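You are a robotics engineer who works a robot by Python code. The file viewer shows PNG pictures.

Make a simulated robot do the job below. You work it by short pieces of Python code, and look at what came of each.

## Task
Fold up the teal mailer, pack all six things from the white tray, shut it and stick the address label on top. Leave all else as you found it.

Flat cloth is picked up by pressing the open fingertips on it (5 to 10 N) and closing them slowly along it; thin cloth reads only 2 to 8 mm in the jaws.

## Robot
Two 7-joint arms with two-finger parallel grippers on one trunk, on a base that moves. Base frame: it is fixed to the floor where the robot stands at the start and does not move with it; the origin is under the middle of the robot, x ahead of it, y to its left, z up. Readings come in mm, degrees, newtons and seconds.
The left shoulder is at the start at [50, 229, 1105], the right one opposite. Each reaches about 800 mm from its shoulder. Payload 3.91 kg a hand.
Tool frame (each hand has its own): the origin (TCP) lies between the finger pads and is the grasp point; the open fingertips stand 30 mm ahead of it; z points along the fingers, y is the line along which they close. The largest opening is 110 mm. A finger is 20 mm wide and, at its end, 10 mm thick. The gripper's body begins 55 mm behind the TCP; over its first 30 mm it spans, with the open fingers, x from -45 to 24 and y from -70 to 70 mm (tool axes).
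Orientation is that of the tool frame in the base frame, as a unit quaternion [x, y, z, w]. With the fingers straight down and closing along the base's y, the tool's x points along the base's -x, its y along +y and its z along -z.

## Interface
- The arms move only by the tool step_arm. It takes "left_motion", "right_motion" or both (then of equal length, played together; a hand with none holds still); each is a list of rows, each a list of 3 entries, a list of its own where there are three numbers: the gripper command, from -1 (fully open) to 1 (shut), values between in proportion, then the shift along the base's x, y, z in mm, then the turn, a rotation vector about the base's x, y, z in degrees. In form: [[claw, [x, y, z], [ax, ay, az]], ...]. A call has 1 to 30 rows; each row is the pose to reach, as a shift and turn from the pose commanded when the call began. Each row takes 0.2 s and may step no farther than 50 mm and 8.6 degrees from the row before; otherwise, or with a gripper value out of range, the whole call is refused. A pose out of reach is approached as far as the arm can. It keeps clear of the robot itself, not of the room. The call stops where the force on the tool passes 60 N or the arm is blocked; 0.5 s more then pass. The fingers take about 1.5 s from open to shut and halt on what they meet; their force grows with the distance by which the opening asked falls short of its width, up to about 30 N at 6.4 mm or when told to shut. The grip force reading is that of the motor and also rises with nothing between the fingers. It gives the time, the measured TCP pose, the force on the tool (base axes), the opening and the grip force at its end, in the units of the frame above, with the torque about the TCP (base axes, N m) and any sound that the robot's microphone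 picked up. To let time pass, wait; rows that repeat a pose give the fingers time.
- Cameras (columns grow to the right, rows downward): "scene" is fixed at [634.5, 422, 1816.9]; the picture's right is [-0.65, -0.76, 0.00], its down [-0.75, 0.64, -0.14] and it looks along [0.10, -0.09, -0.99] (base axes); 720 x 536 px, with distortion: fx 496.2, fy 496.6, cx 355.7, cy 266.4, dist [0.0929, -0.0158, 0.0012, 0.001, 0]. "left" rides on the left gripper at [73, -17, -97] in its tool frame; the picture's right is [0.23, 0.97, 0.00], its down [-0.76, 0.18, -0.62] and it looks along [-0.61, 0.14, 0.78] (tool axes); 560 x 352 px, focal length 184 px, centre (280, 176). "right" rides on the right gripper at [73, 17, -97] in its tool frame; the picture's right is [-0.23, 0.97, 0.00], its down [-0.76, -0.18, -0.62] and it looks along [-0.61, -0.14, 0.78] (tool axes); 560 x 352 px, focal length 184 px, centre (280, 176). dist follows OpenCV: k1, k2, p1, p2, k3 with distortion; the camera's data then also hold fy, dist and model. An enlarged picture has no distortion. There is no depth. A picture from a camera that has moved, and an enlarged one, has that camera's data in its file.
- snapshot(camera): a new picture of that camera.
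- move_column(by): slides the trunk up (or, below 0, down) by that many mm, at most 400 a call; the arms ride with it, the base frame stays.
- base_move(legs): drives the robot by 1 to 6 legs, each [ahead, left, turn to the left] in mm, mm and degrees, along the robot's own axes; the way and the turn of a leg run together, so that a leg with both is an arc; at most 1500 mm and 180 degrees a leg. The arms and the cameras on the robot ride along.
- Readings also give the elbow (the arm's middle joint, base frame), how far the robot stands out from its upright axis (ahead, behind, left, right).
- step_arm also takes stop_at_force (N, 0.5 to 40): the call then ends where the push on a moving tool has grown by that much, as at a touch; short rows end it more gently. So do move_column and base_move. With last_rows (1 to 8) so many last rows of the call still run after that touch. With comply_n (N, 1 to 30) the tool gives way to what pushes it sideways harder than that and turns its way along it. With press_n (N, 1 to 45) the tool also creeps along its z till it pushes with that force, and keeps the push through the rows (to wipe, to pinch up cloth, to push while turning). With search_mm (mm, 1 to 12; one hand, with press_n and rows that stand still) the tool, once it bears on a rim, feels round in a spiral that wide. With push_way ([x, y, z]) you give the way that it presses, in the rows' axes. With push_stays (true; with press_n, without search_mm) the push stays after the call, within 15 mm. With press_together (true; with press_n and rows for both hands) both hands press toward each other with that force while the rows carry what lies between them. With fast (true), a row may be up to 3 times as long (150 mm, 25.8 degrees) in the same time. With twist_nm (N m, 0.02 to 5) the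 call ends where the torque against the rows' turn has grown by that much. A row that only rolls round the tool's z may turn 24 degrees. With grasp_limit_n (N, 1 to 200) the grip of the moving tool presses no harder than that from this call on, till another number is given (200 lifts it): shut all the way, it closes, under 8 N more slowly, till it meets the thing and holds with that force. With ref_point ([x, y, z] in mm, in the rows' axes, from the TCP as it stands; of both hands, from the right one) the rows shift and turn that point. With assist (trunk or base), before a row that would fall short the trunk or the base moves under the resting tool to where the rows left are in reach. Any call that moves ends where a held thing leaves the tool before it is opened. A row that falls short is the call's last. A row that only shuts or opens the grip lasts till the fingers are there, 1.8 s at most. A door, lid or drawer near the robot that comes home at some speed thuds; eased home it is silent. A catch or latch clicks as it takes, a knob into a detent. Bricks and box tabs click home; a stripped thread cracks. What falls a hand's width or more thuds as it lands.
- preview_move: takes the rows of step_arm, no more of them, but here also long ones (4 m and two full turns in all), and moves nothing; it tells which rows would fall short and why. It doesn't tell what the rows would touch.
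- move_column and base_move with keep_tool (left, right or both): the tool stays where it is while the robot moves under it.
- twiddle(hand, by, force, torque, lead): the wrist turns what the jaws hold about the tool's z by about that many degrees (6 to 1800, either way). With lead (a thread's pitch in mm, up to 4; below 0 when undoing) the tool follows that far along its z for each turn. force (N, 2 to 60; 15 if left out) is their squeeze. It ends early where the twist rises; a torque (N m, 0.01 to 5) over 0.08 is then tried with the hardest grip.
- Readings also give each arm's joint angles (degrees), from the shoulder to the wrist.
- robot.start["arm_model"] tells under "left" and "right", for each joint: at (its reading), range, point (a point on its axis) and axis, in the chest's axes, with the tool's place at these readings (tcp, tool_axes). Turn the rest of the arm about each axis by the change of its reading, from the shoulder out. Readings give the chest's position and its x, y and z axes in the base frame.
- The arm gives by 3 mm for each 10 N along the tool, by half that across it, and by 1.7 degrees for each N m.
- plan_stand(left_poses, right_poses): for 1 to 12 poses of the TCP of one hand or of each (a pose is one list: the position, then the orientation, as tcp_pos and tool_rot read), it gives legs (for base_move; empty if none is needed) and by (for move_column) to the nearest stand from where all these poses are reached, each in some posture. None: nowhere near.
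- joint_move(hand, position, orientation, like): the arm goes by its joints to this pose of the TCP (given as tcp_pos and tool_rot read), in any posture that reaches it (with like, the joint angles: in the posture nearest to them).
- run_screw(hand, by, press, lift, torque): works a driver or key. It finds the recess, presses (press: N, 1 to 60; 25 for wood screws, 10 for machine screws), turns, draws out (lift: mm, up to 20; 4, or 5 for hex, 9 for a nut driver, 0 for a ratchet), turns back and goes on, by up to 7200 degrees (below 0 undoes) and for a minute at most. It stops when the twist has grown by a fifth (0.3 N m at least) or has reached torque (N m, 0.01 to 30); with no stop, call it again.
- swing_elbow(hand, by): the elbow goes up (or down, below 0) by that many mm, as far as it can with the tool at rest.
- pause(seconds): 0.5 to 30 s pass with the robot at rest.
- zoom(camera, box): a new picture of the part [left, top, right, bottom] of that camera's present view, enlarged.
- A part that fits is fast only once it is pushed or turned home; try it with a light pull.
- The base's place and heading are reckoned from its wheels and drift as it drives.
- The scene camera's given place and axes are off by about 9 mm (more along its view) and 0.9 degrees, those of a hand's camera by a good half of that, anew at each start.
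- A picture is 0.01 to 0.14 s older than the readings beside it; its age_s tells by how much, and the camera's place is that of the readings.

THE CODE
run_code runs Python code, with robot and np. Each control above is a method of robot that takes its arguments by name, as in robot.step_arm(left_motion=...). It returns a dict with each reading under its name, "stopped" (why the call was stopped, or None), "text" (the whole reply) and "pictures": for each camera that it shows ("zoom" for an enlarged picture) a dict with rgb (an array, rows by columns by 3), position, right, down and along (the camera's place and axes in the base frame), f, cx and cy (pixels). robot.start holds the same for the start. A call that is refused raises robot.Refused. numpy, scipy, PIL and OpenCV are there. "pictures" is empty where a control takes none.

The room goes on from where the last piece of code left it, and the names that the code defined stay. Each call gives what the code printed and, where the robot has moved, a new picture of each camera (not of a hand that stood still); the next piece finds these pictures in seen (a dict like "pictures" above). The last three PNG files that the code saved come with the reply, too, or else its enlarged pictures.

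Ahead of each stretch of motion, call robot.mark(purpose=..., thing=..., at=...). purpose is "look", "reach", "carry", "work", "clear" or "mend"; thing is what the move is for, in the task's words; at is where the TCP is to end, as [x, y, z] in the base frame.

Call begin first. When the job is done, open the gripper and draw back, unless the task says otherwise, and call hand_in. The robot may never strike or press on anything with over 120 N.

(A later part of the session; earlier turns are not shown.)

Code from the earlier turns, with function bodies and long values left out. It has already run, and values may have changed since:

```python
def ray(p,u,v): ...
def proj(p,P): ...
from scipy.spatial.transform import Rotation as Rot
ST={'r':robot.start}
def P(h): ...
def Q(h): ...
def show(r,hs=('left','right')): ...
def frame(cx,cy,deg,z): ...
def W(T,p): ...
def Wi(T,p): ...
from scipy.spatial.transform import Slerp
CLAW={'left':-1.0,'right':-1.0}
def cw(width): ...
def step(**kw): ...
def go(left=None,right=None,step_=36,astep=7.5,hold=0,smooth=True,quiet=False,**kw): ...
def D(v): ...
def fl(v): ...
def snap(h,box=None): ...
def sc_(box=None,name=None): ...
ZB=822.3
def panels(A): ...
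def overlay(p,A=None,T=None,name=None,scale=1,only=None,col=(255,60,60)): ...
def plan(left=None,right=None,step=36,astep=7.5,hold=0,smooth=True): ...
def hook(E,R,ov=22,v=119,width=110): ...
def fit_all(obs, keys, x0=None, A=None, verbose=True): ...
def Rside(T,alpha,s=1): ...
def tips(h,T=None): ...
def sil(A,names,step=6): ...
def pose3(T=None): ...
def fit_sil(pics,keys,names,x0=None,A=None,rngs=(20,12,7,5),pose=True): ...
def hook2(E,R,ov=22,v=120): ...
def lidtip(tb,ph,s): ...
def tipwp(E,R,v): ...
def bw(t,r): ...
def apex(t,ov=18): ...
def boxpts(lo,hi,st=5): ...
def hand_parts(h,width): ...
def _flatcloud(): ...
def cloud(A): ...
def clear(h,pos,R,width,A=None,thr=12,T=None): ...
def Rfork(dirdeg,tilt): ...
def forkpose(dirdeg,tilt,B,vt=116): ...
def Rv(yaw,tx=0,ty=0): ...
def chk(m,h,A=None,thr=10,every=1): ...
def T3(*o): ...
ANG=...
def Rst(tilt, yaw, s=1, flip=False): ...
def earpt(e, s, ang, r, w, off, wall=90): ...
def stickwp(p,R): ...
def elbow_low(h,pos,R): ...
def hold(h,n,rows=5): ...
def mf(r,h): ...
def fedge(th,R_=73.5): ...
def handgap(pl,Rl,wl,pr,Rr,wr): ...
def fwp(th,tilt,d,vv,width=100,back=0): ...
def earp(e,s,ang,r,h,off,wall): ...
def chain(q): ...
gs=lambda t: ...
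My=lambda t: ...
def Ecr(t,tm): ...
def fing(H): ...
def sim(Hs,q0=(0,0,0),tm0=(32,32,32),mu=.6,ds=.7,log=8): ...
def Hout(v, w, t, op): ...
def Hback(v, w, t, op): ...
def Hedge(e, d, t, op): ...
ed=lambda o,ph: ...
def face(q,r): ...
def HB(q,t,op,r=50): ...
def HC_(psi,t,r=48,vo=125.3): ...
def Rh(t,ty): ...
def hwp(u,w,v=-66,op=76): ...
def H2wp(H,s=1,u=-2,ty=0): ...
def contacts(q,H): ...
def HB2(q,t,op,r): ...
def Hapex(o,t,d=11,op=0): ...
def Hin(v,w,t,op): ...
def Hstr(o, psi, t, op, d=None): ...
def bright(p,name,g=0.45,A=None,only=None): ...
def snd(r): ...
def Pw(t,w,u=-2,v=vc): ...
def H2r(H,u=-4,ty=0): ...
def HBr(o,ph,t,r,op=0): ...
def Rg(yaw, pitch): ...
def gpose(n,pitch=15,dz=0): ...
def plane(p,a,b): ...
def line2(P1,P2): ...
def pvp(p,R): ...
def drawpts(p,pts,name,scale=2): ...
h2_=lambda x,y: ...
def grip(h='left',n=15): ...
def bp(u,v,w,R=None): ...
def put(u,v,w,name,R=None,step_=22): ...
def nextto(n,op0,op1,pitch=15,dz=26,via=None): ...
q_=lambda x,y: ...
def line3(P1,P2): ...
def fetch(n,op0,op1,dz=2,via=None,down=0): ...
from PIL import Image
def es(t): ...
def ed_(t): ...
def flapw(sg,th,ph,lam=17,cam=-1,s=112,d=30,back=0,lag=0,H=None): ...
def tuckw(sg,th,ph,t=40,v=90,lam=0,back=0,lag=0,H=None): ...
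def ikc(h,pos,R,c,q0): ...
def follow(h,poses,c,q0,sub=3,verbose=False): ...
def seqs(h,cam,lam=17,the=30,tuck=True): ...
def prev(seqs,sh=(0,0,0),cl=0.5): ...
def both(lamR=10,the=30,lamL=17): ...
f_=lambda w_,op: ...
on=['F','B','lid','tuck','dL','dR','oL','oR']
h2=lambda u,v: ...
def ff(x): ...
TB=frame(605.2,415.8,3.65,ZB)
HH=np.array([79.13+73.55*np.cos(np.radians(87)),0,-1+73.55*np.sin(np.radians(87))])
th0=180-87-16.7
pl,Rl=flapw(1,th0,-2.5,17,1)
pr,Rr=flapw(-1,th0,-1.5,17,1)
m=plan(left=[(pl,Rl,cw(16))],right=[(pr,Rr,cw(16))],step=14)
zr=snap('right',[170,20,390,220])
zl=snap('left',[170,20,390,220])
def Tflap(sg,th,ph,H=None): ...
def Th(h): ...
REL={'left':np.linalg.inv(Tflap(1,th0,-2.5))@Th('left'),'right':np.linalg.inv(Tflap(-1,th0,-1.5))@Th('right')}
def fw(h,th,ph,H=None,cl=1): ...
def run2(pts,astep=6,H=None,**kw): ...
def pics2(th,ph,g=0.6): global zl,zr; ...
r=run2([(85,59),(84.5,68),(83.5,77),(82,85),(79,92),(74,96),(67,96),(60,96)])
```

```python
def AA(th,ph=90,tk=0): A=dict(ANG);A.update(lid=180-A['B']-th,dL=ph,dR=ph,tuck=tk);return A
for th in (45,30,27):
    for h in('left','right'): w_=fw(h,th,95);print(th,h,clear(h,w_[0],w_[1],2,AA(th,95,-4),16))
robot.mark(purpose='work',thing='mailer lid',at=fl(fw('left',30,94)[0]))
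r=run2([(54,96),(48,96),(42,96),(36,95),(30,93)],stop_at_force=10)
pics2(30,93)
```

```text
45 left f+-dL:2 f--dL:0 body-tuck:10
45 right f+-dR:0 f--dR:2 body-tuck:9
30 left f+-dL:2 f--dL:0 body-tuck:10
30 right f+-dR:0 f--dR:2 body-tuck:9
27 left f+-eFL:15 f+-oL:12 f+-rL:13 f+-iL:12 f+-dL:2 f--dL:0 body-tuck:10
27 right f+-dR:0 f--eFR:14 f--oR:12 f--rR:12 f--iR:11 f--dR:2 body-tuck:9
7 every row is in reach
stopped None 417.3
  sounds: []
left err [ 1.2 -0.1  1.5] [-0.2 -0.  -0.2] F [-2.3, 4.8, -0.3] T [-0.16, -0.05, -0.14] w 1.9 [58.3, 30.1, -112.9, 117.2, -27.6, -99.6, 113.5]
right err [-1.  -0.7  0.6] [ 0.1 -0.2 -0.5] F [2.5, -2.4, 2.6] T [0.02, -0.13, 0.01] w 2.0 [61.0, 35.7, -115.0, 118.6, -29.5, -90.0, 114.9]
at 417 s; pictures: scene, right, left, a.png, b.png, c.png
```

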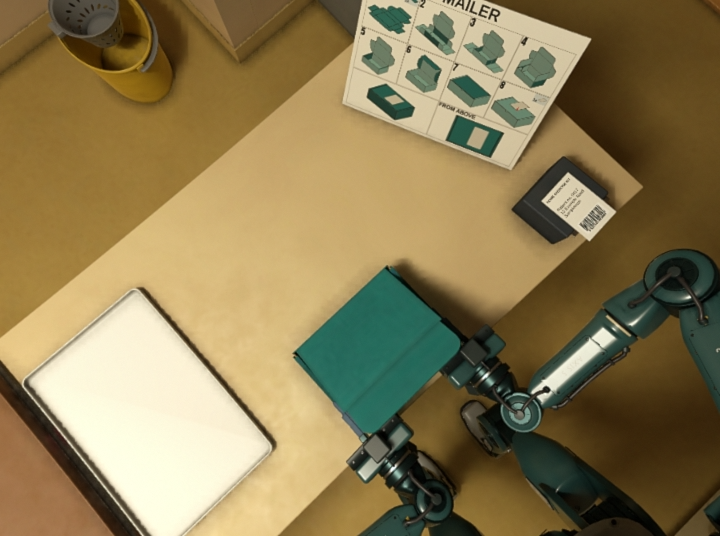

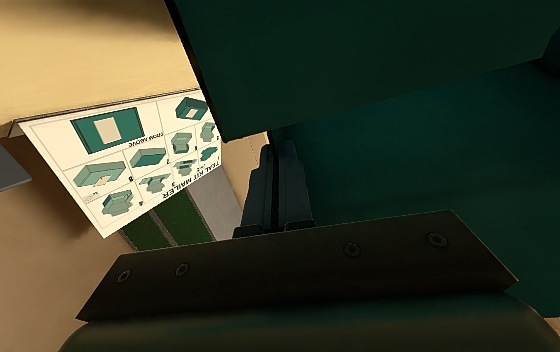

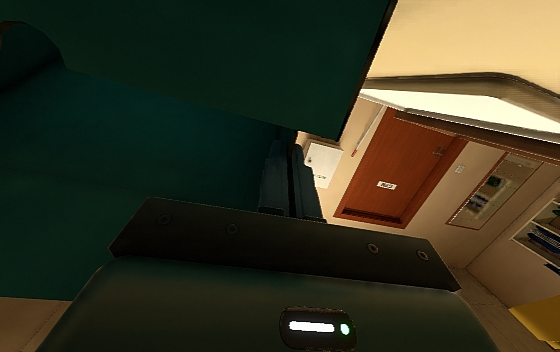

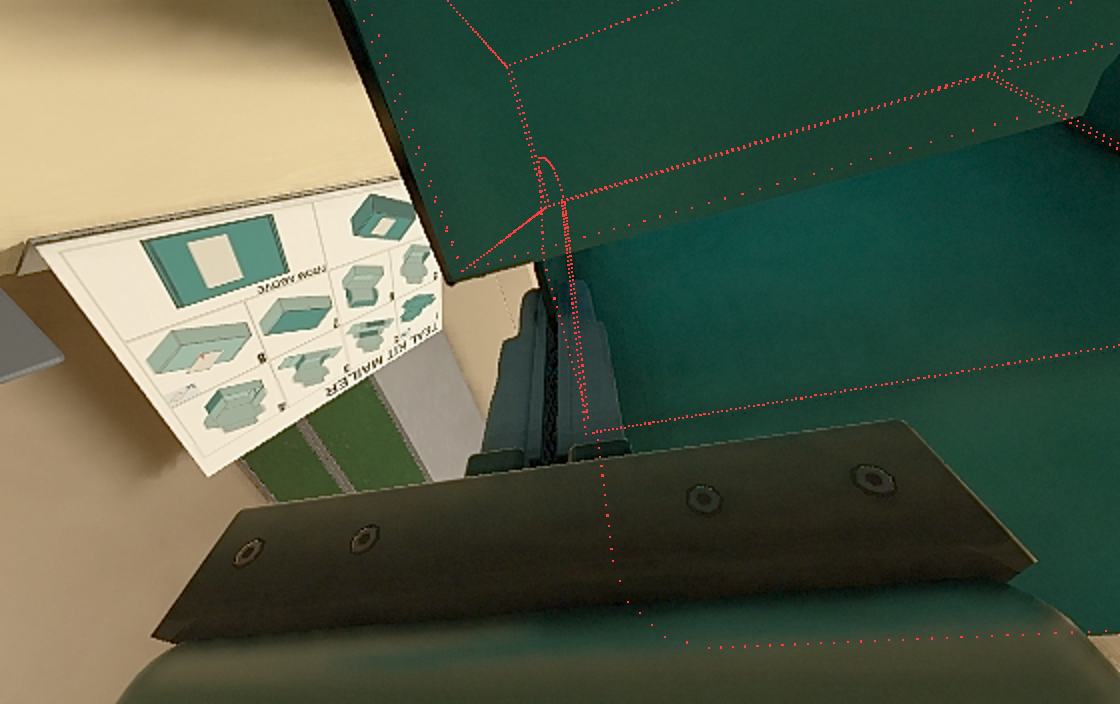

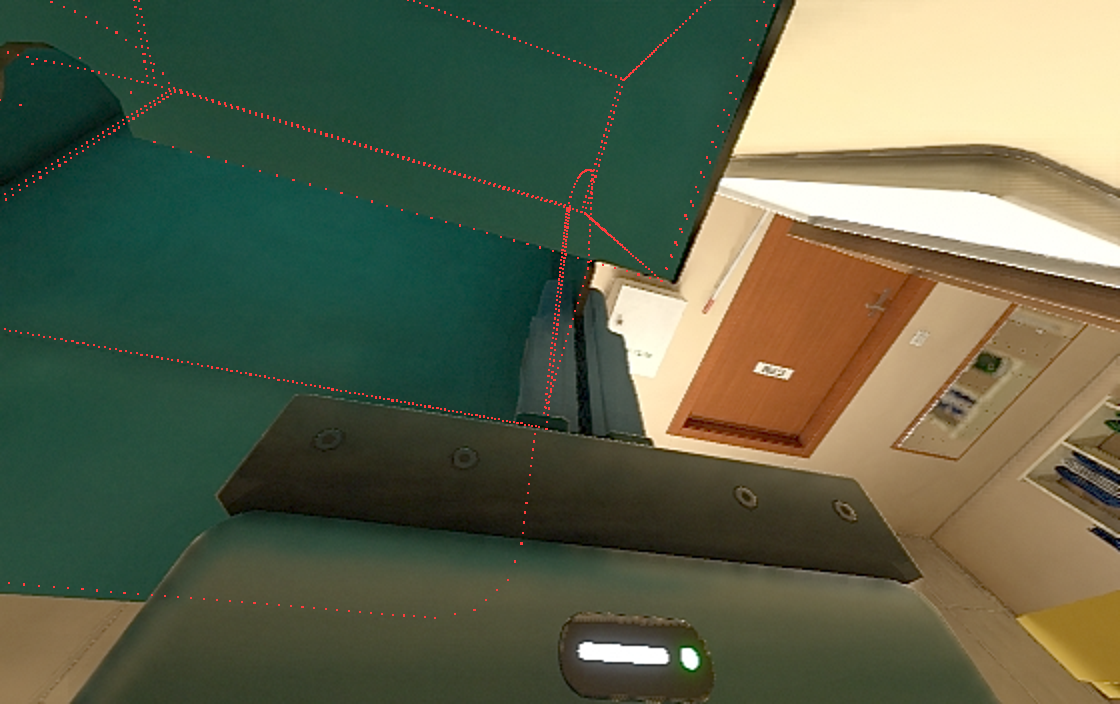

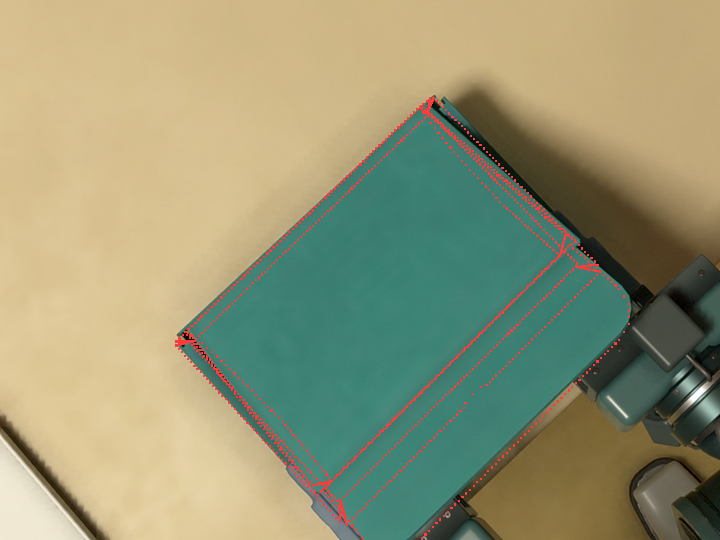

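```python
def onv(p,u,v,vv):
    o,d=ray(p,u,v);o=Wi(TB,o);d=TB[:3,:3].T@d;return o+d*(vv-o[1])/d[1]
def onu(p,u,v,uu):
    o,d=ray(p,u,v);o=Wi(TB,o);d=TB[:3,:3].T@d;return o+d*(uu-o[0])/d[0]
print(Wi(TB,zr['position']),Wi(TB,zl['position']))
# front wall outer face: notch corners and end corners
for uu in(-86,-88,-90,-92):
    print(uu,onu(zr,*h2(453,283),uu).round(1),onu(zr,*h2(1083,117),uu).round(1),onu(zl,*h2(133,136),uu).round(1),onu(zl,*h2(672,282),uu).round(1))
obs=[(zr,*h2(1110,636)),(zl,*h2(10,597))]
for tk in(-6,-3,0,3):
    pn=panels(AA(30,93,tk))['tuck'];q=W(TB,pn[4]+(pn[5]-pn[4])*np.linspace(0,1,200)[:,None])
    print(tk,[round(float(np.linalg.norm(proj(p,q)-[u,v],axis=1).min()),1) for p,u,v in obs],pn[4].round(1))
zs=sc_([255,230,495,470]);bright(zs,'c.png',0.7,AA(30,93,-3),only=['tuck','lid'])
```

```text
[-164.67  -86.61   59.93] [-173.34   83.23   55.93]
-86 [ -86.  -123.2   73.7] [-86.   -8.6  74.2] [-86.    8.2  71.6] [-86.  122.6  71.2]
-88 [ -88.  -122.2   73.3] [-88.  -10.6  73.9] [-88.    9.9  71.2] [-88.  121.7  70.9]
-90 [ -90.  -121.3   73. ] [-90.  -12.6  73.5] [-90.   11.6  70.9] [-90.  120.8  70.5]
-92 [ -92.  -120.4   72.6] [-92.  -14.5  73.1] [-92.   13.4  70.5] [-92.  119.9  70.2]
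-6 [4.9, 8.1] [-104.3  -84.2  187.4]
-3 [3.5, 7.3] [-106.2  -84.2  184.5]
0 [2.6, 6.8] [-108.   -84.2  181.6]
3 [2.2, 6.8] [-109.6  -84.2  178.5]
at 417 s; pictures: c.png
```

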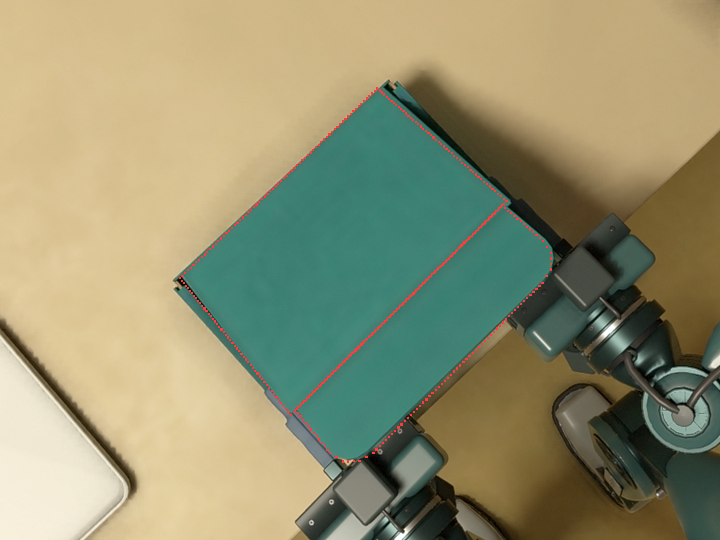

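```python
A30=AA(30,88,-4)
p0,R0=P('left'),Q('left');zz=R0.apply([0,0,1])
pt,Rt=tuckw(1,30,-4,t=40,v=91,back=40)
Rm=Slerp([0,1],Rot.concatenate([R0,Rt]))
wl=[(p0-zz*22,R0,cw(13)),(p0-zz*40+D([0,8,2]),R0,cw(14)),(p0-zz*38+D([0,48,14]),Rm(0.25),cw(22)),(pt+D([-14,14,-18]),Rm(0.7),cw(30)),(pt,Rt,cw(30))]
CL0=CLAW['left'];CLAW['left']=cw(13)
m=plan(left=wl,step=22,astep=7);chk(m,'left',A30,thr=9);tx=robot.preview_move(**m)['text'];print(len(m['left_motion']),tx)
CLAW['left']=CL0
pp,rr=P('left'),Q('left')
print([round(handgap(pp+np.array(x[1]),Rot.from_rotvec(np.radians(x[2]))*rr,20,P('right'),Q('right'),2)) for x in m['left_motion'][::3]])
print(follow('left',[(p0,R0)]+[w[:2] for w in wl]+[tuckw(1,*a) for a in[(30,0),(30,45),(30,95),(19,95)]],np.array(ST['r']['chest position']),ST['r']['left_joint angles'],verbose=True)[:2])
print(prev({'left':[w[:2] for w in wl]+[tuckw(1,*a) for a in[(30,0),(30,45),(30,95),(19,95)]]+[tuckw(1,19,95,back=50)]}))
```

```text
row 0 f+-dL:2 f--dL:9
20 every row is in reach
[73, 107, 153, 174, 178, 178, 173]
    [ 36.  34. -91. 121. -42. -93.  97.] e0.0 elb [ 318.  803. 1012.] wr [335. 504. 979.]
    [ 22.  35. -79. 124. -49. -87.  89.] e0.0 elb [265. 807. 985.] wr [317. 511. 985.]
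    [ 23.  56. -82. 125. -67. -60.  99.] e0.0 elb [ 238.  891. 1055.] wr [319. 619. 957.]
    [  55.   69. -107.  111. -127.  -46.  143.] e0.0 elb [ 264.  928. 1150.] wr [398. 745. 953.]
    [  88.   57. -135.   99. -150.  -57.  156.] e0.0 elb [ 342.  898. 1210.] wr [499. 761. 994.]
    [  86.   52. -132.  100. -146.  -52.  149.] e0.0 elb [ 360.  883. 1202.] wr [501. 720. 992.]
    [  79.   51. -128.   96. -148.  -53.  103.] e0.0 elb [ 361.  878. 1178.] wr [497. 719. 961.]
    [  75.   46. -128.   87. -147.  -57.   53.] e0.0 elb [ 376.  860. 1161.] wr [518. 721. 935.]
    [  71.   44. -127.   83. -146.  -60.   40.] e0.0 elb [ 379.  849. 1142.] wr [513. 721. 906.]
(np.float64(0.02268481279473183), np.float64(12.276539100920786))
every row is in reach
at 417 s; pictures: scene
```

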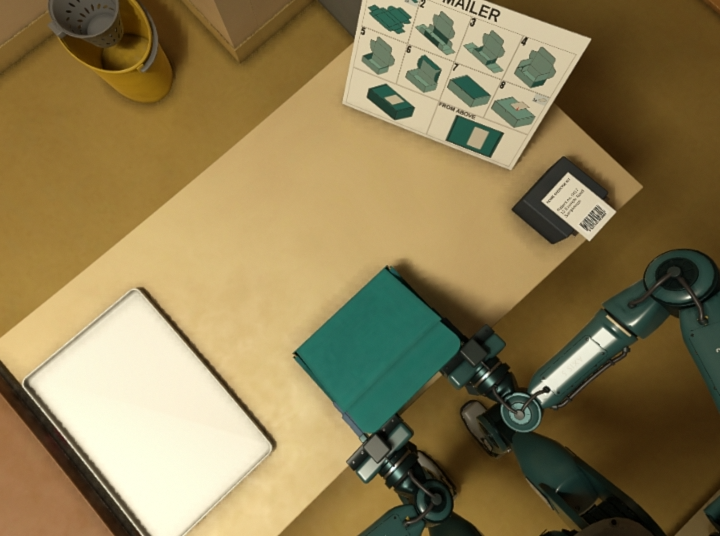

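```python
robot.mark(purpose='reach',thing='tuck flap',at=fl(pt))
r=step(left_motion=[[cw(13),[0,0,0],[0,0,0]]]);show(r)
p0,R0=P('left'),Q('left');zz=R0.apply([0,0,1])
wl=[(p0-zz*22+D([0,1.5,0]),R0,cw(13)),(p0-zz*40+D([0,8,2]),R0,cw(14)),(p0-zz*38+D([0,48,14]),Rm(0.25),cw(22)),(pt+D([-14,14,-18]),Rm(0.7),cw(30)),(pt,Rt,cw(30))]
m=plan(left=wl,step=24,astep=7.5);tx=robot.preview_move(**m)['text'];print(len(m['left_motion']),tx);assert 'every row' in tx
r=step(**m);show(r);snd(r);print(P('left')-pt)
zl=snap('left');im=(255*(zl['rgb']/255.)**0.6).astype(np.uint8);qq=dict(zl);qq['rgb']=im;overlay(qq,A30,name='b.png',scale=2,only=on)
zs=sc_([255,230,495,470]);bright(zs,'c.png',0.7,A30,only=['tuck','lid'])
```

```text
t 418.0 stopped None
  left [542.6 518.8 931.1] z [0.972, 0.078, -0.223] x [-0.218, -0.063, -0.974] F [1.5, 1.5, 0.0] w 13.1 gf 0.8 q [58.2, 29.9, -112.7, 117.1, -27.4, -99.7, 113.1]
  right [550.7 303.3 928.3] z [0.973, 0.032, -0.227] x [-0.228, 0.043, -0.973] F [0.8, -2.4, 2.8] w 2.0 gf 30.5 q [60.9, 35.6, -115.1, 118.5, -29.8, -90.2, 114.8]
19 every row is in reach
t 422.2 stopped None
  left [513.  573.6 994.8] z [0.065, -0.998, 0.005] x [0.831, 0.051, -0.554] F [0.9, 0.9, 0.2] w 29.9 gf 0.1 q [86.6, 57.9, -132.2, 98.6, -151.6, -57.2, 157.4]
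  right [550.2 302.8 929. ] z [0.973, 0.038, -0.227] x [-0.228, 0.043, -0.973] F [-0.5, -0.2, 3.0] w 2.0 gf 29.9 q [60.9, 35.7, -115.3, 118.6, -30.1, -89.9, 114.9]
  sounds: []
[1.43 2.45 0.68]
at 422 s; pictures: scene, left, b.png, c.png
```

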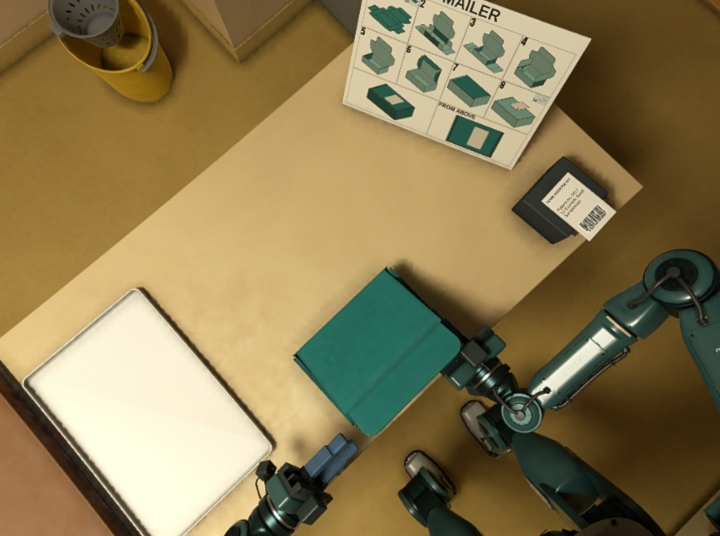

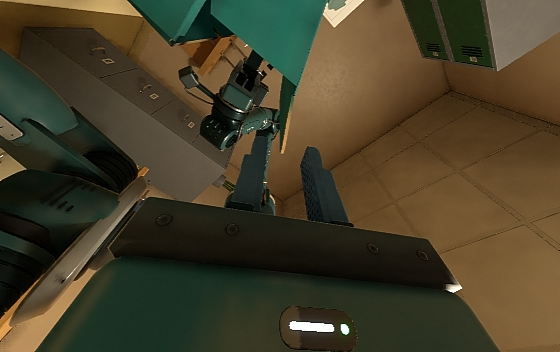

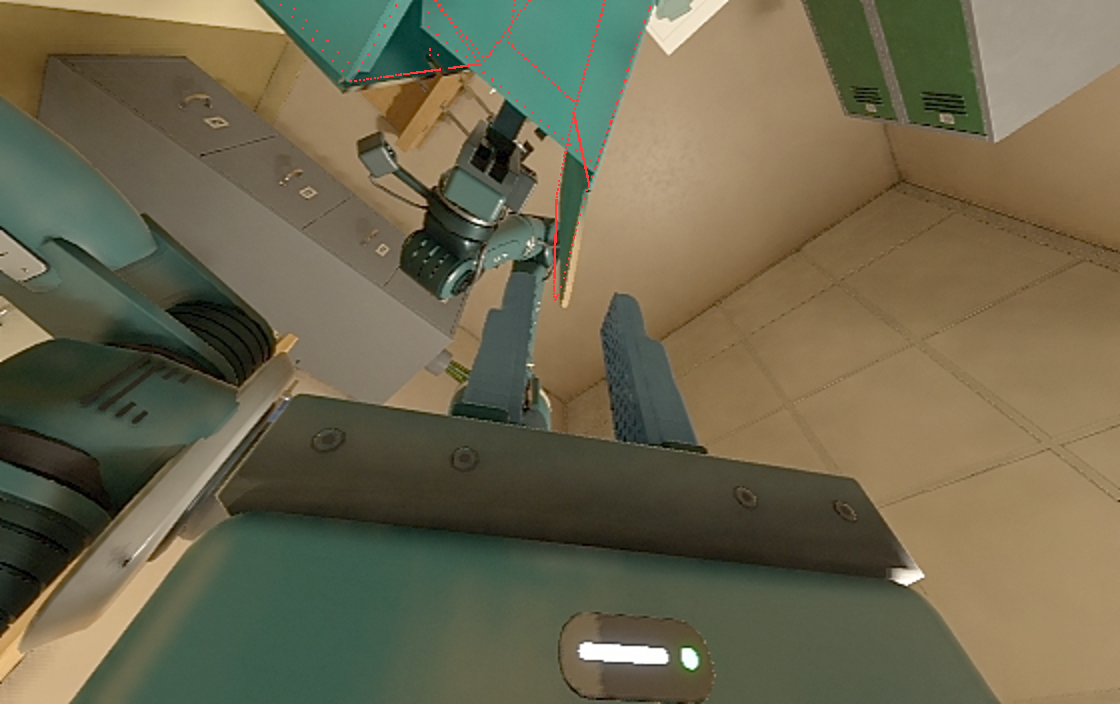

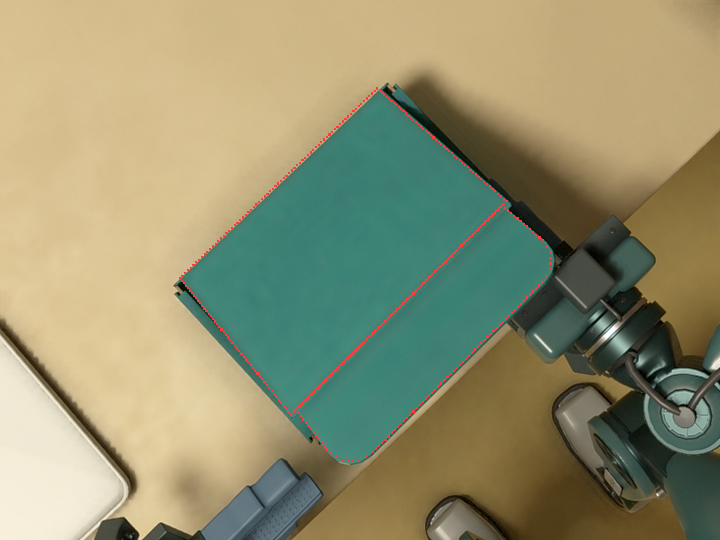

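```python
print('crease',onv(zl,*h2(589,190),107.5).round(1),HH+154*es(30),'flap corner',onv(zl,*h2(595,172),112).round(1),HH+147*es(30))
print('tip',onv(zl,*h2(565,306),92).round(1),'front top',onv(zl,*h2(343,88),120.4).round(1),'flap low corner',onv(zl,*h2(422,27),113).round(1),HH+125*es(30)+64*ed_(30))
pg,Rg_=tuckw(1,30,-6,t=40,v=91.5)
robot.mark(purpose='reach',thing='tuck flap',at=fl(pg))
r=go(left=[(pg,Rg_,cw(14))],step_=13,quiet=True);show(r);print(TB[:3,:3].T@(P('left')-pg))
if np.linalg.norm(r['left_force'])<3:
    r=step(left_motion=[[1,[0,0,0],[0,0,0]]]);show(r);print(TB[:3,:3].T@(P('left')-pg))
zl=snap('left');im=(255*(zl['rgb']/255.)**0.6).astype(np.uint8);qq=dict(zl);qq['rgb']=im;overlay(qq,AA(30,88,-6),name='b.png',scale=2,only=on)
zs=sc_([255,230,495,470]);bright(zs,'c.png',0.7,AA(30,88,-6),only=['tuck','lid'])
```

```text
crease [-52.7 107.5 150.9] [-50.39   0.   149.45] flap corner [-46.2 112.  146.4] [-44.33   0.   145.95]
tip [-103.2   92.   191.9] front top [-88.3 120.4  70.9] flap low corner [-58.8 113.   78.1] [-57.27   0.    79.52]
t 423.7 stopped None
  left [513.  530.7 995.2] z [0.062, -0.998, -0.002] x [0.808, 0.051, -0.587] F [-0.8, -0.5, -0.4] w 13.7 gf 0.1 q [85.2, 53.3, -130.1, 100.9, -147.6, -51.1, 156.7]
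  right [550.3 302.7 929.1] z [0.973, 0.042, -0.227] x [-0.228, 0.041, -0.973] F [-0.3, -1.2, 2.8] w 2.0 gf 29.8 q [61.0, 35.8, -115.3, 118.7, -30.0, -89.8, 114.8]
[-1.95 -0.96 -0.06]
t 424.3 stopped None
  left [513.  530.7 995.6] z [0.061, -0.998, 0.001] x [0.807, 0.049, -0.588] F [0.7, 0.5, 0.9] w 2.1 gf 29.7 q [85.1, 53.2, -130.0, 100.8, -147.5, -51.4, 156.7]
  right [550.2 302.7 929. ] z [0.973, 0.042, -0.227] x [-0.228, 0.041, -0.973] F [0.3, 0.0, 2.2] w 2.0 gf 30.6 q [61.0, 35.8, -115.3, 118.7, -30.1, -89.8, 114.8]
[-1.95 -0.96  0.34]
at 424 s; pictures: scene, left, b.png, c.png
```

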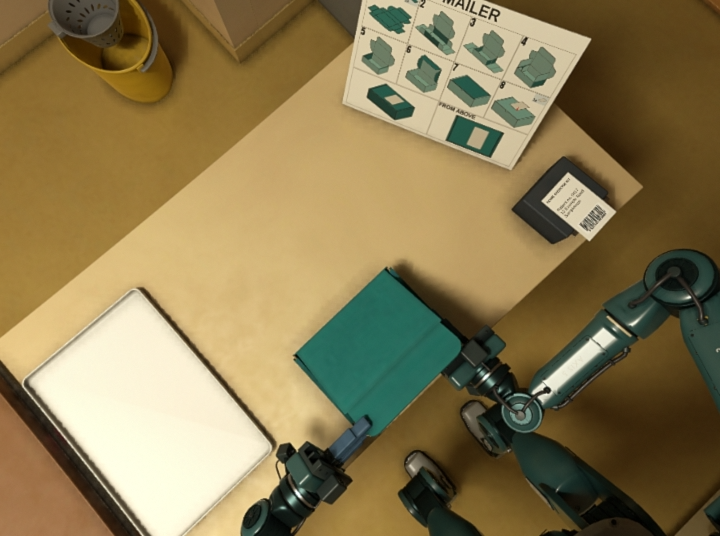

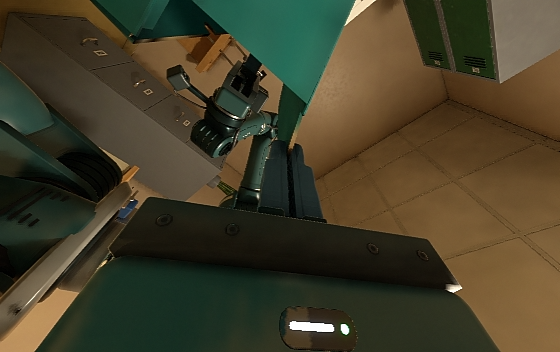

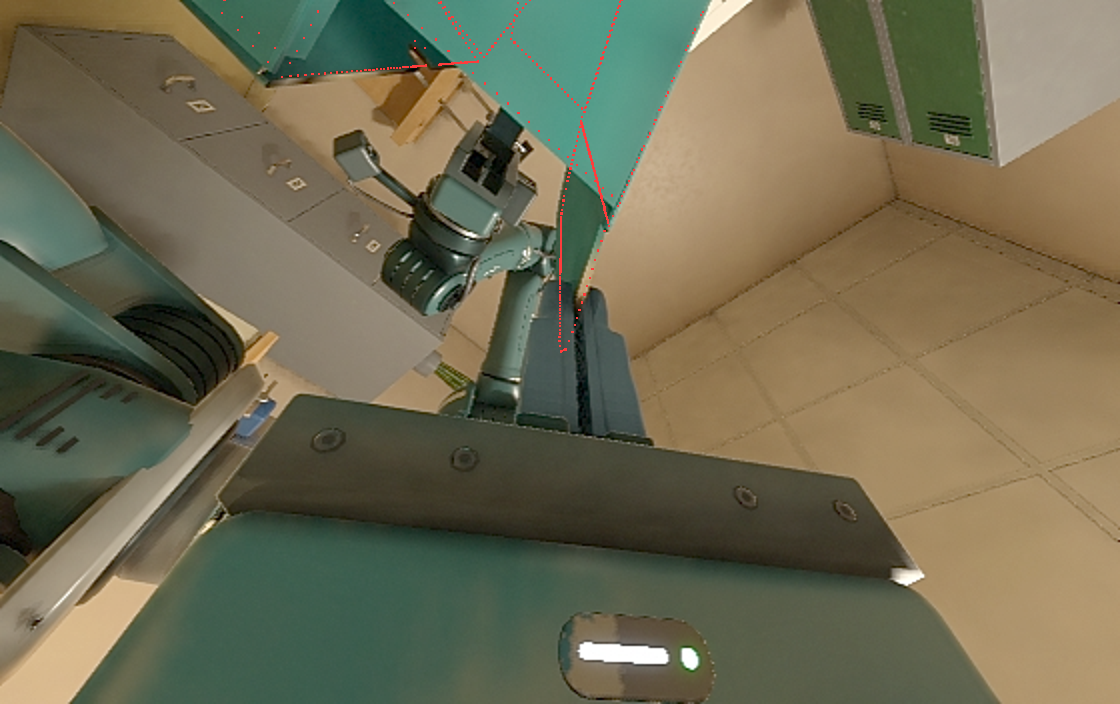

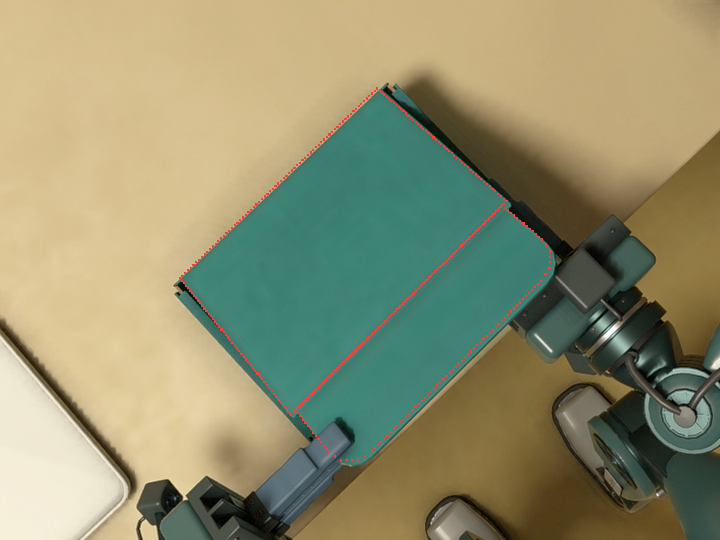

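```python
print('crease',onv(zl,*h2(607,230),107.5).round(1),'flap corner',onv(zl,*h2(613,207),112).round(1),'front top',onv(zl,*h2(268,82),120.4).round(1),'tip',Wi(TB,P('left')+Q('left').apply([0,0,30])))
A30=AA(30,88,-6)
p0,R0=P('right'),Q('right');zz=R0.apply([0,0,1])
RP=Rg(183.6,30);ph_=W(TB,[-8,-45,165])-RP.apply([0,0,30])
Rm=Slerp([0,1],Rot.concatenate([R0,RP]))
def tw(u,v,w,R,op): return (W(TB,[u,v,w])-R.apply([0,0,30]),R,cw(op))
print(Wi(TB,p0+zz*30))
def wr_():
    p0,R0=P('right'),Q('right');zz=R0.apply([0,0,1])
    return [(p0-zz*22+D([0,-1.5,0]),R0,cw(13)),(p0-zz*39+D([0,-8,2]),R0,cw(13)),tw(-66,-165,112,Rm(0.1),8),tw(-55,-190,145,Rm(0.55),0),tw(-28,-150,180,Rm(0.95),0),tw(-12,-85,178,RP,0),tw(-8,-45,165,RP,0)]
CL0=CLAW['right'];CLAW['right']=cw(13)
m=plan(right=wr_(),step=26,astep=7);chk(m,'right',A30,thr=14);tx=robot.preview_move(**m)['text'];print(len(m['right_motion']),tx)
CLAW['right']=CL0
for tk in(0,20,45): print(tk,clear('right',ph_,RP,0,AA(30,88,tk),40))
print(handgap(P('left'),Q('left'),2,ph_,RP,0))
```

```text
crease [-52.7 107.5 150.8] flap corner [-46.7 112.  144.8] front top [-88.1 120.4  70.2] tip [-84.77  90.54 173.33]
[ -32.88 -109.98   99.9 ]
  row 0 f+-dR:8 f--dR:4
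16 every row is in reach
0 f+-lid:27 f+-tuck:35 f--lid:27 f--tuck:35
20 f+-lid:27 f+-tuck:35 f--lid:27 f--tuck:35
45 f+-lid:27 f+-tuck:35 f--lid:27 f--tuck:35
77.47824318227636
at 424 s; pictures: scene
```

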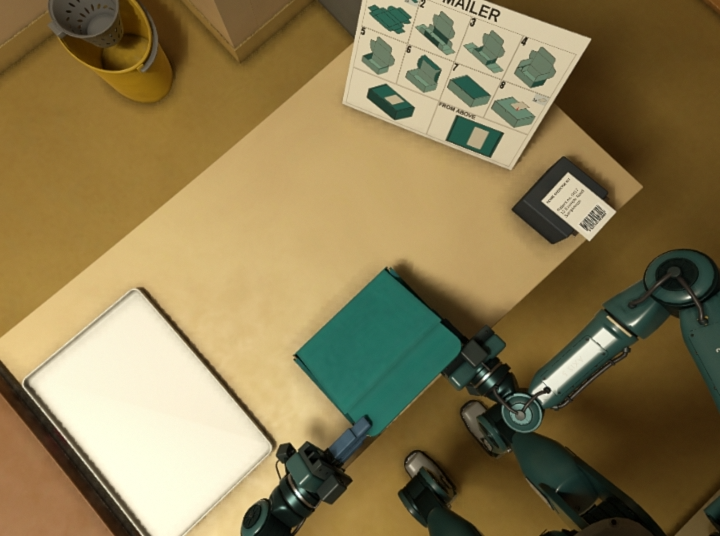

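```python
robot.mark(purpose='reach',thing='mailer lid',at=fl(ph_))
r=step(right_motion=[[cw(13),[0,0,0],[0,0,0]]])
m=plan(right=wr_(),step=26,astep=7);tx=robot.preview_move(**m)['text'];assert 'every row' in tx
r=step(**m);show(r);snd(r)
C0=np.array([-53,0,150.2]);H2_=np.array([80.5,0,72.5]);LL=np.linalg.norm(C0-H2_);thc=np.degrees(np.arctan2(C0[2]-H2_[2],H2_[0]-C0[0]));print(LL,thc)
def Ttuck(th,ph,H=None):
    H=H2_ if H is None else H
    et=np.cos(np.radians(ph))*es(th)+np.sin(np.radians(ph))*ed_(th)
    T=np.eye(4);T[:3,:3]=np.stack([et,[0,1,0],np.cross(et,[0,1,0])],1);T[:3,3]=H+LL*es(th);return TB@T
ph0=thc-36;RELT=np.linalg.inv(Ttuck(thc,ph0))@Th('left');print(RELT[:3,3])
def tkw(th,ph,H=None,cl=1): T=Ttuck(th,ph,H)@RELT;return (T[:3,3],Rot.from_matrix(T[:3,:3]),cl)
pts=[(thc,a) for a in np.arange(4,61,9.3)]
m=plan(left=[tkw(*a) for a in pts],step=25,astep=6);tx=robot.preview_move(**m)['text'];print(len(m['left_motion']),tx);assert 'every row' in tx
robot.mark(purpose='work',thing='tuck flap',at=fl(tkw(thc,96)[0]))
r=step(**m);show(r,['left']);snd(r);print(r['left_wrist_torque'],TB[:3,:3].T@(P('left')-tkw(*pts[-1])[0]))
zl=snap('left');im=(255*(zl['rgb']/255.)**0.6).astype(np.uint8);qq=dict(zl);qq['rgb']=im;overlay(qq,AA(30,88,pts[-1][1]),name='b.png',scale=2,only=on)
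zs=sc_([255,230,495,470]);bright(zs,'c.png',0.7,AA(30,88,pts[-1][1]),only=['tuck','lid','F'])
```

```text
t 428.5 stopped None
  left [512.7 530.6 995.3] z [0.061, -0.998, -0.001] x [0.805, 0.049, -0.591] F [-0.2, -0.2, 0.7] w 2.1 gf 29.7 q [85.4, 53.4, -130.1, 101.1, -147.5, -51.2, 156.9]
  right [ 585.8  368.3 1013.7] z [0.502, 0.028, -0.865] x [-0.863, -0.048, -0.502] F [-0.2, -0.9, -0.2] w 0.0 gf 23.0 q [93.4, 25.7, -103.1, 111.6, 57.8, -76.0, 89.5]
  sounds: []
154.4653359171565 30.200366937252248
[ 39.29 120.46   0.37]
13 every row is in reach
t 431.4 stopped None
  left [510.9 530.9 951.4] z [0.064, -0.998, 0.0] x [0.875, 0.056, 0.48] F [0.3, 0.9, 0.6] w 2.1 gf 29.9 q [71.1, 52.6, -118.6, 94.3, -155.3, -51.8, 93.8]
  sounds: []
[0.01, 0.34, -0.08] [ 0.2   0.41 -1.37]
at 431 s; pictures: scene, right, left, b.png, c.png
```

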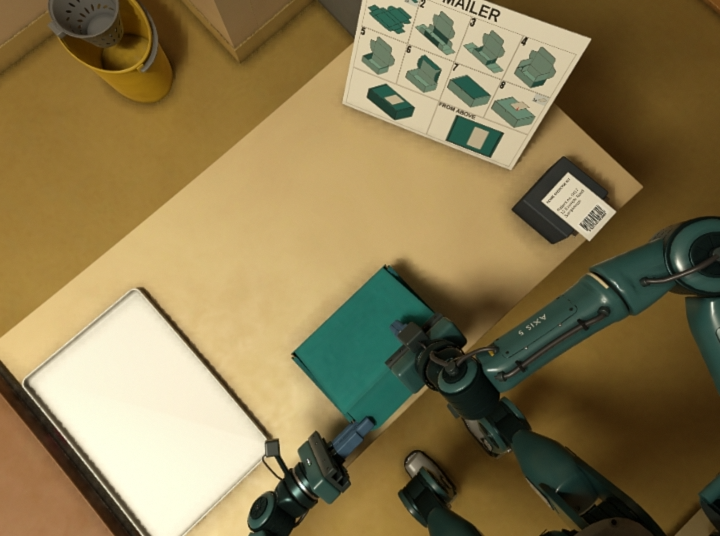

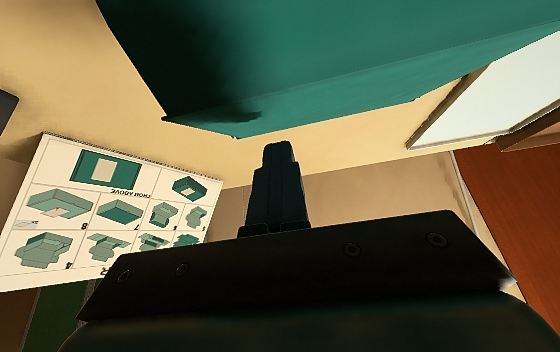

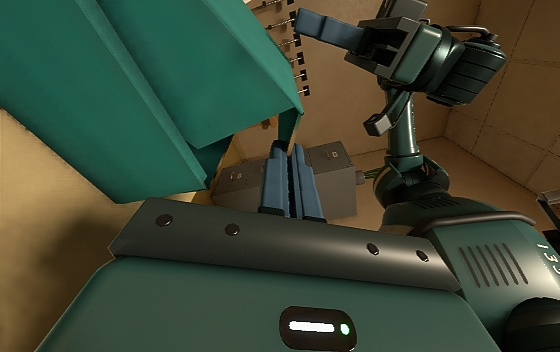

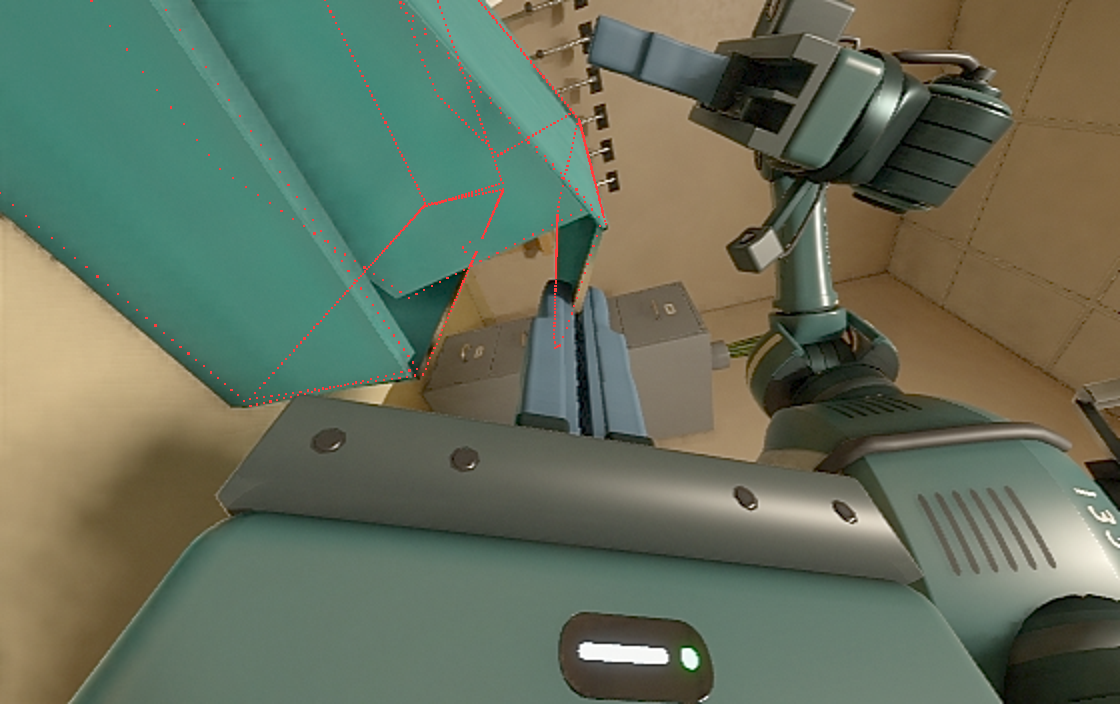

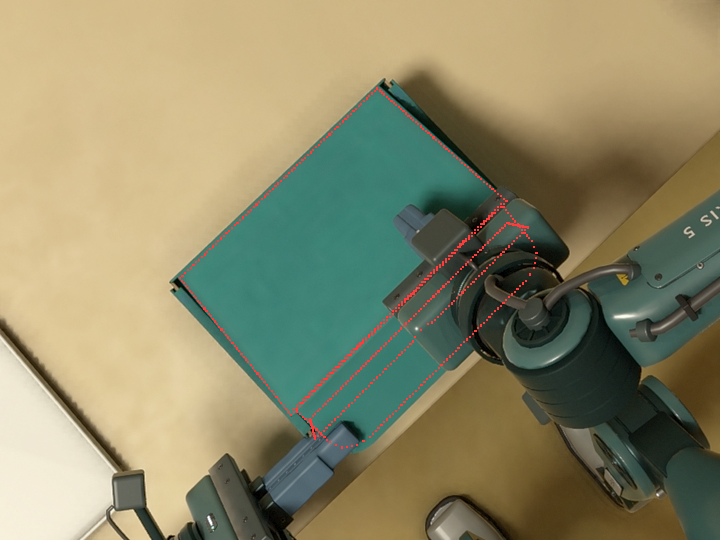

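```python
pts=[(thc,69),(thc,78),(thc-0.5,87),(thc-1.5,94),(thc-3,97)]
m=plan(left=[tkw(*a) for a in pts],step=25,astep=6);tx=robot.preview_move(**m)['text'];print(len(m['left_motion']),tx);assert 'every row' in tx
robot.mark(purpose='work',thing='tuck flap',at=fl(tkw(*pts[-1])[0]))
r=step(**m);show(r,['left']);snd(r);print(r['left_wrist_torque'],TB[:3,:3].T@(P('left')-tkw(*pts[-1])[0]))
zl=snap('left',[150,40,390,230]);bright(zl,'b0.png',0.6)
im=(255*(zl['rgb']/255.)**0.6).astype(np.uint8);qq=dict(zl);qq['rgb']=im;overlay(qq,AA(27,88,97),name='b.png',scale=2,only=on)
Image.fromarray(im).resize((1120,704),Image.BICUBIC).save('b0.png')
zs=sc_([255,230,495,470]);bright(zs,'c.png',0.7,AA(27,88,97),only=['tuck','lid','F'])
```

```text
9 every row is in reach
t 433.7 stopped None
  left [527.2 531.6 927.6] z [0.067, -0.998, 0.0] x [0.344, 0.023, 0.939] F [0.7, -1.4, 0.4] w 2.1 gf 29.7 q [69.3, 48.3, -119.4, 86.7, -153.5, -55.6, 51.8]
  sounds: []
[-0.12, 0.22, 0.04] [-0.36  0.07 -0.8 ]
at 434 s; pictures: scene, left, b.png, b0.png, c.png
```

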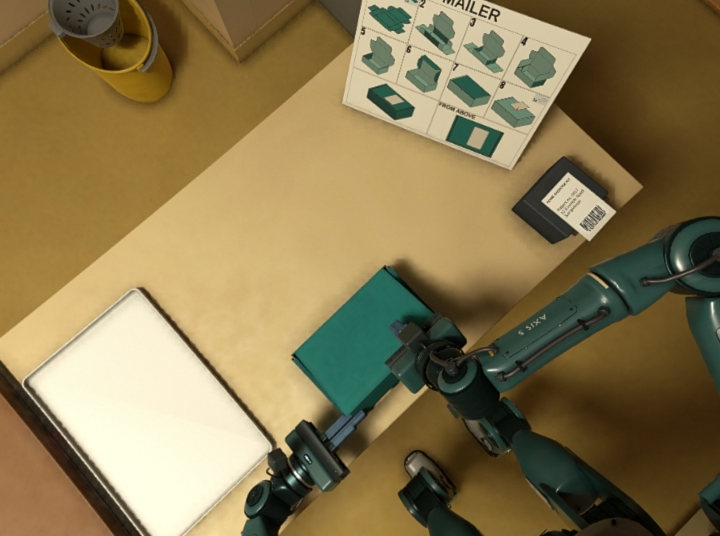

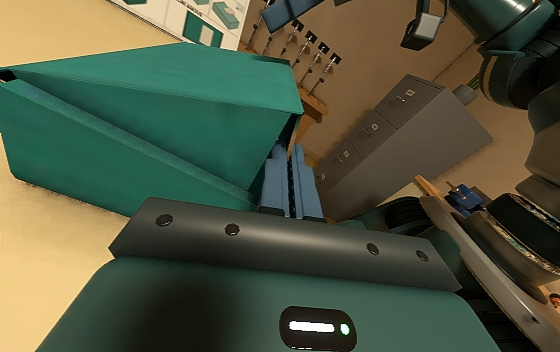

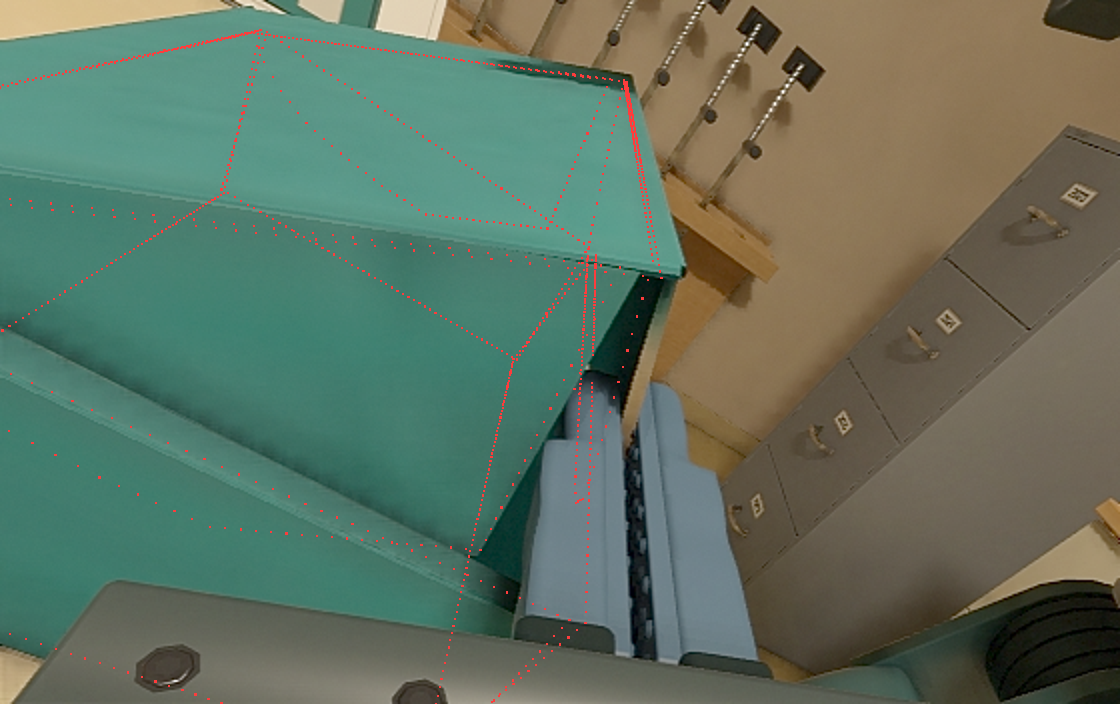

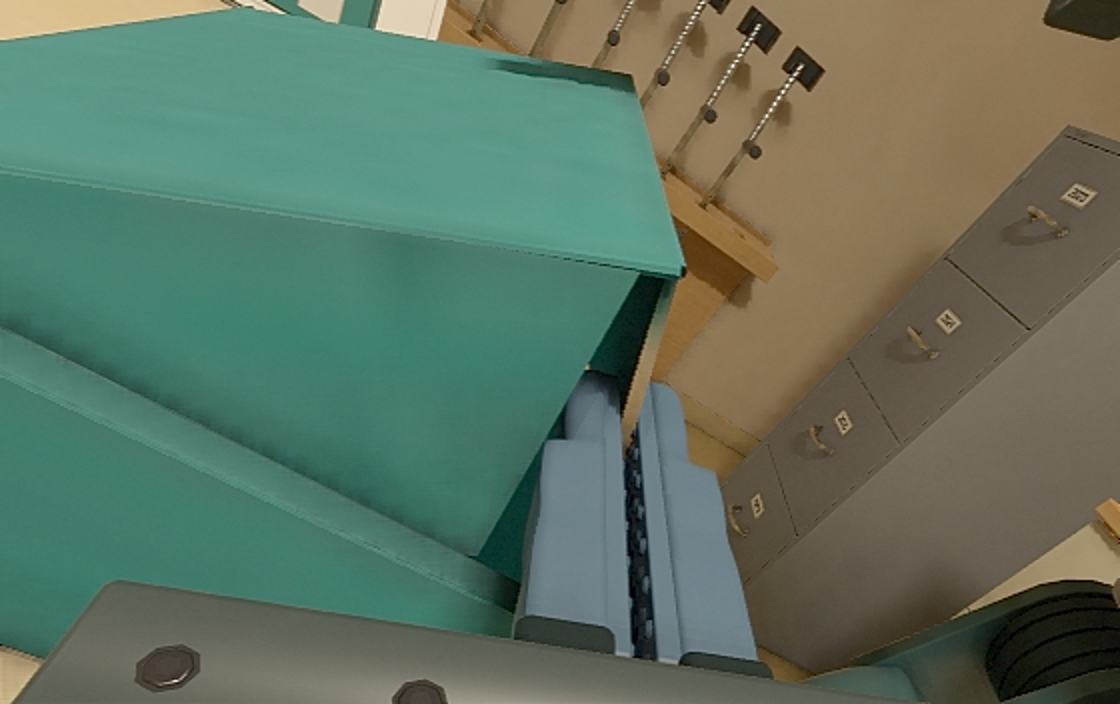

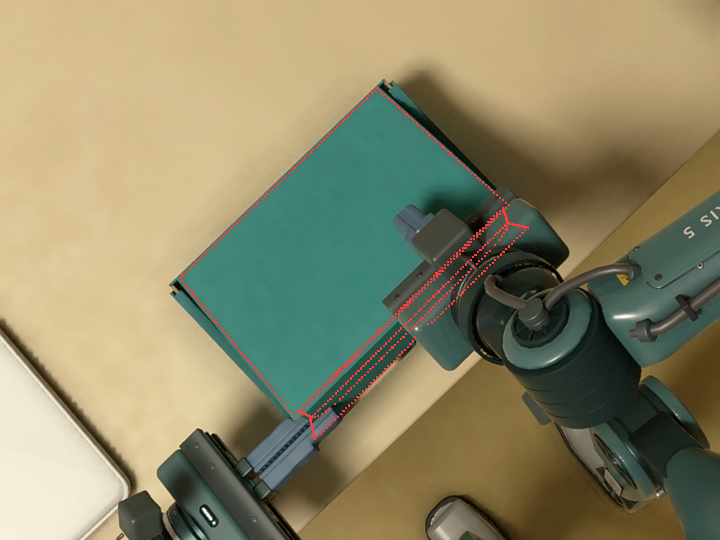

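```python
zs=sc_([345,330,405,430]);im=(255*(zs['rgb']/255.)**0.5).astype(np.uint8);Image.fromarray(im).resize((im.shape[1]*2,im.shape[0]*2),Image.BICUBIC).save('c.png');print(im.shape,zs['f'])
zr=snap('right');bright(zr,'a.png',0.6)
tipT=Wi(TB,P('left')+Q('left').apply([-27,0,30]));print(tipT)
```

```text
(540, 720, 3) 2723.5
[-79.68  90.49  79.96]
at 434 s; pictures: c.png, a.png
```

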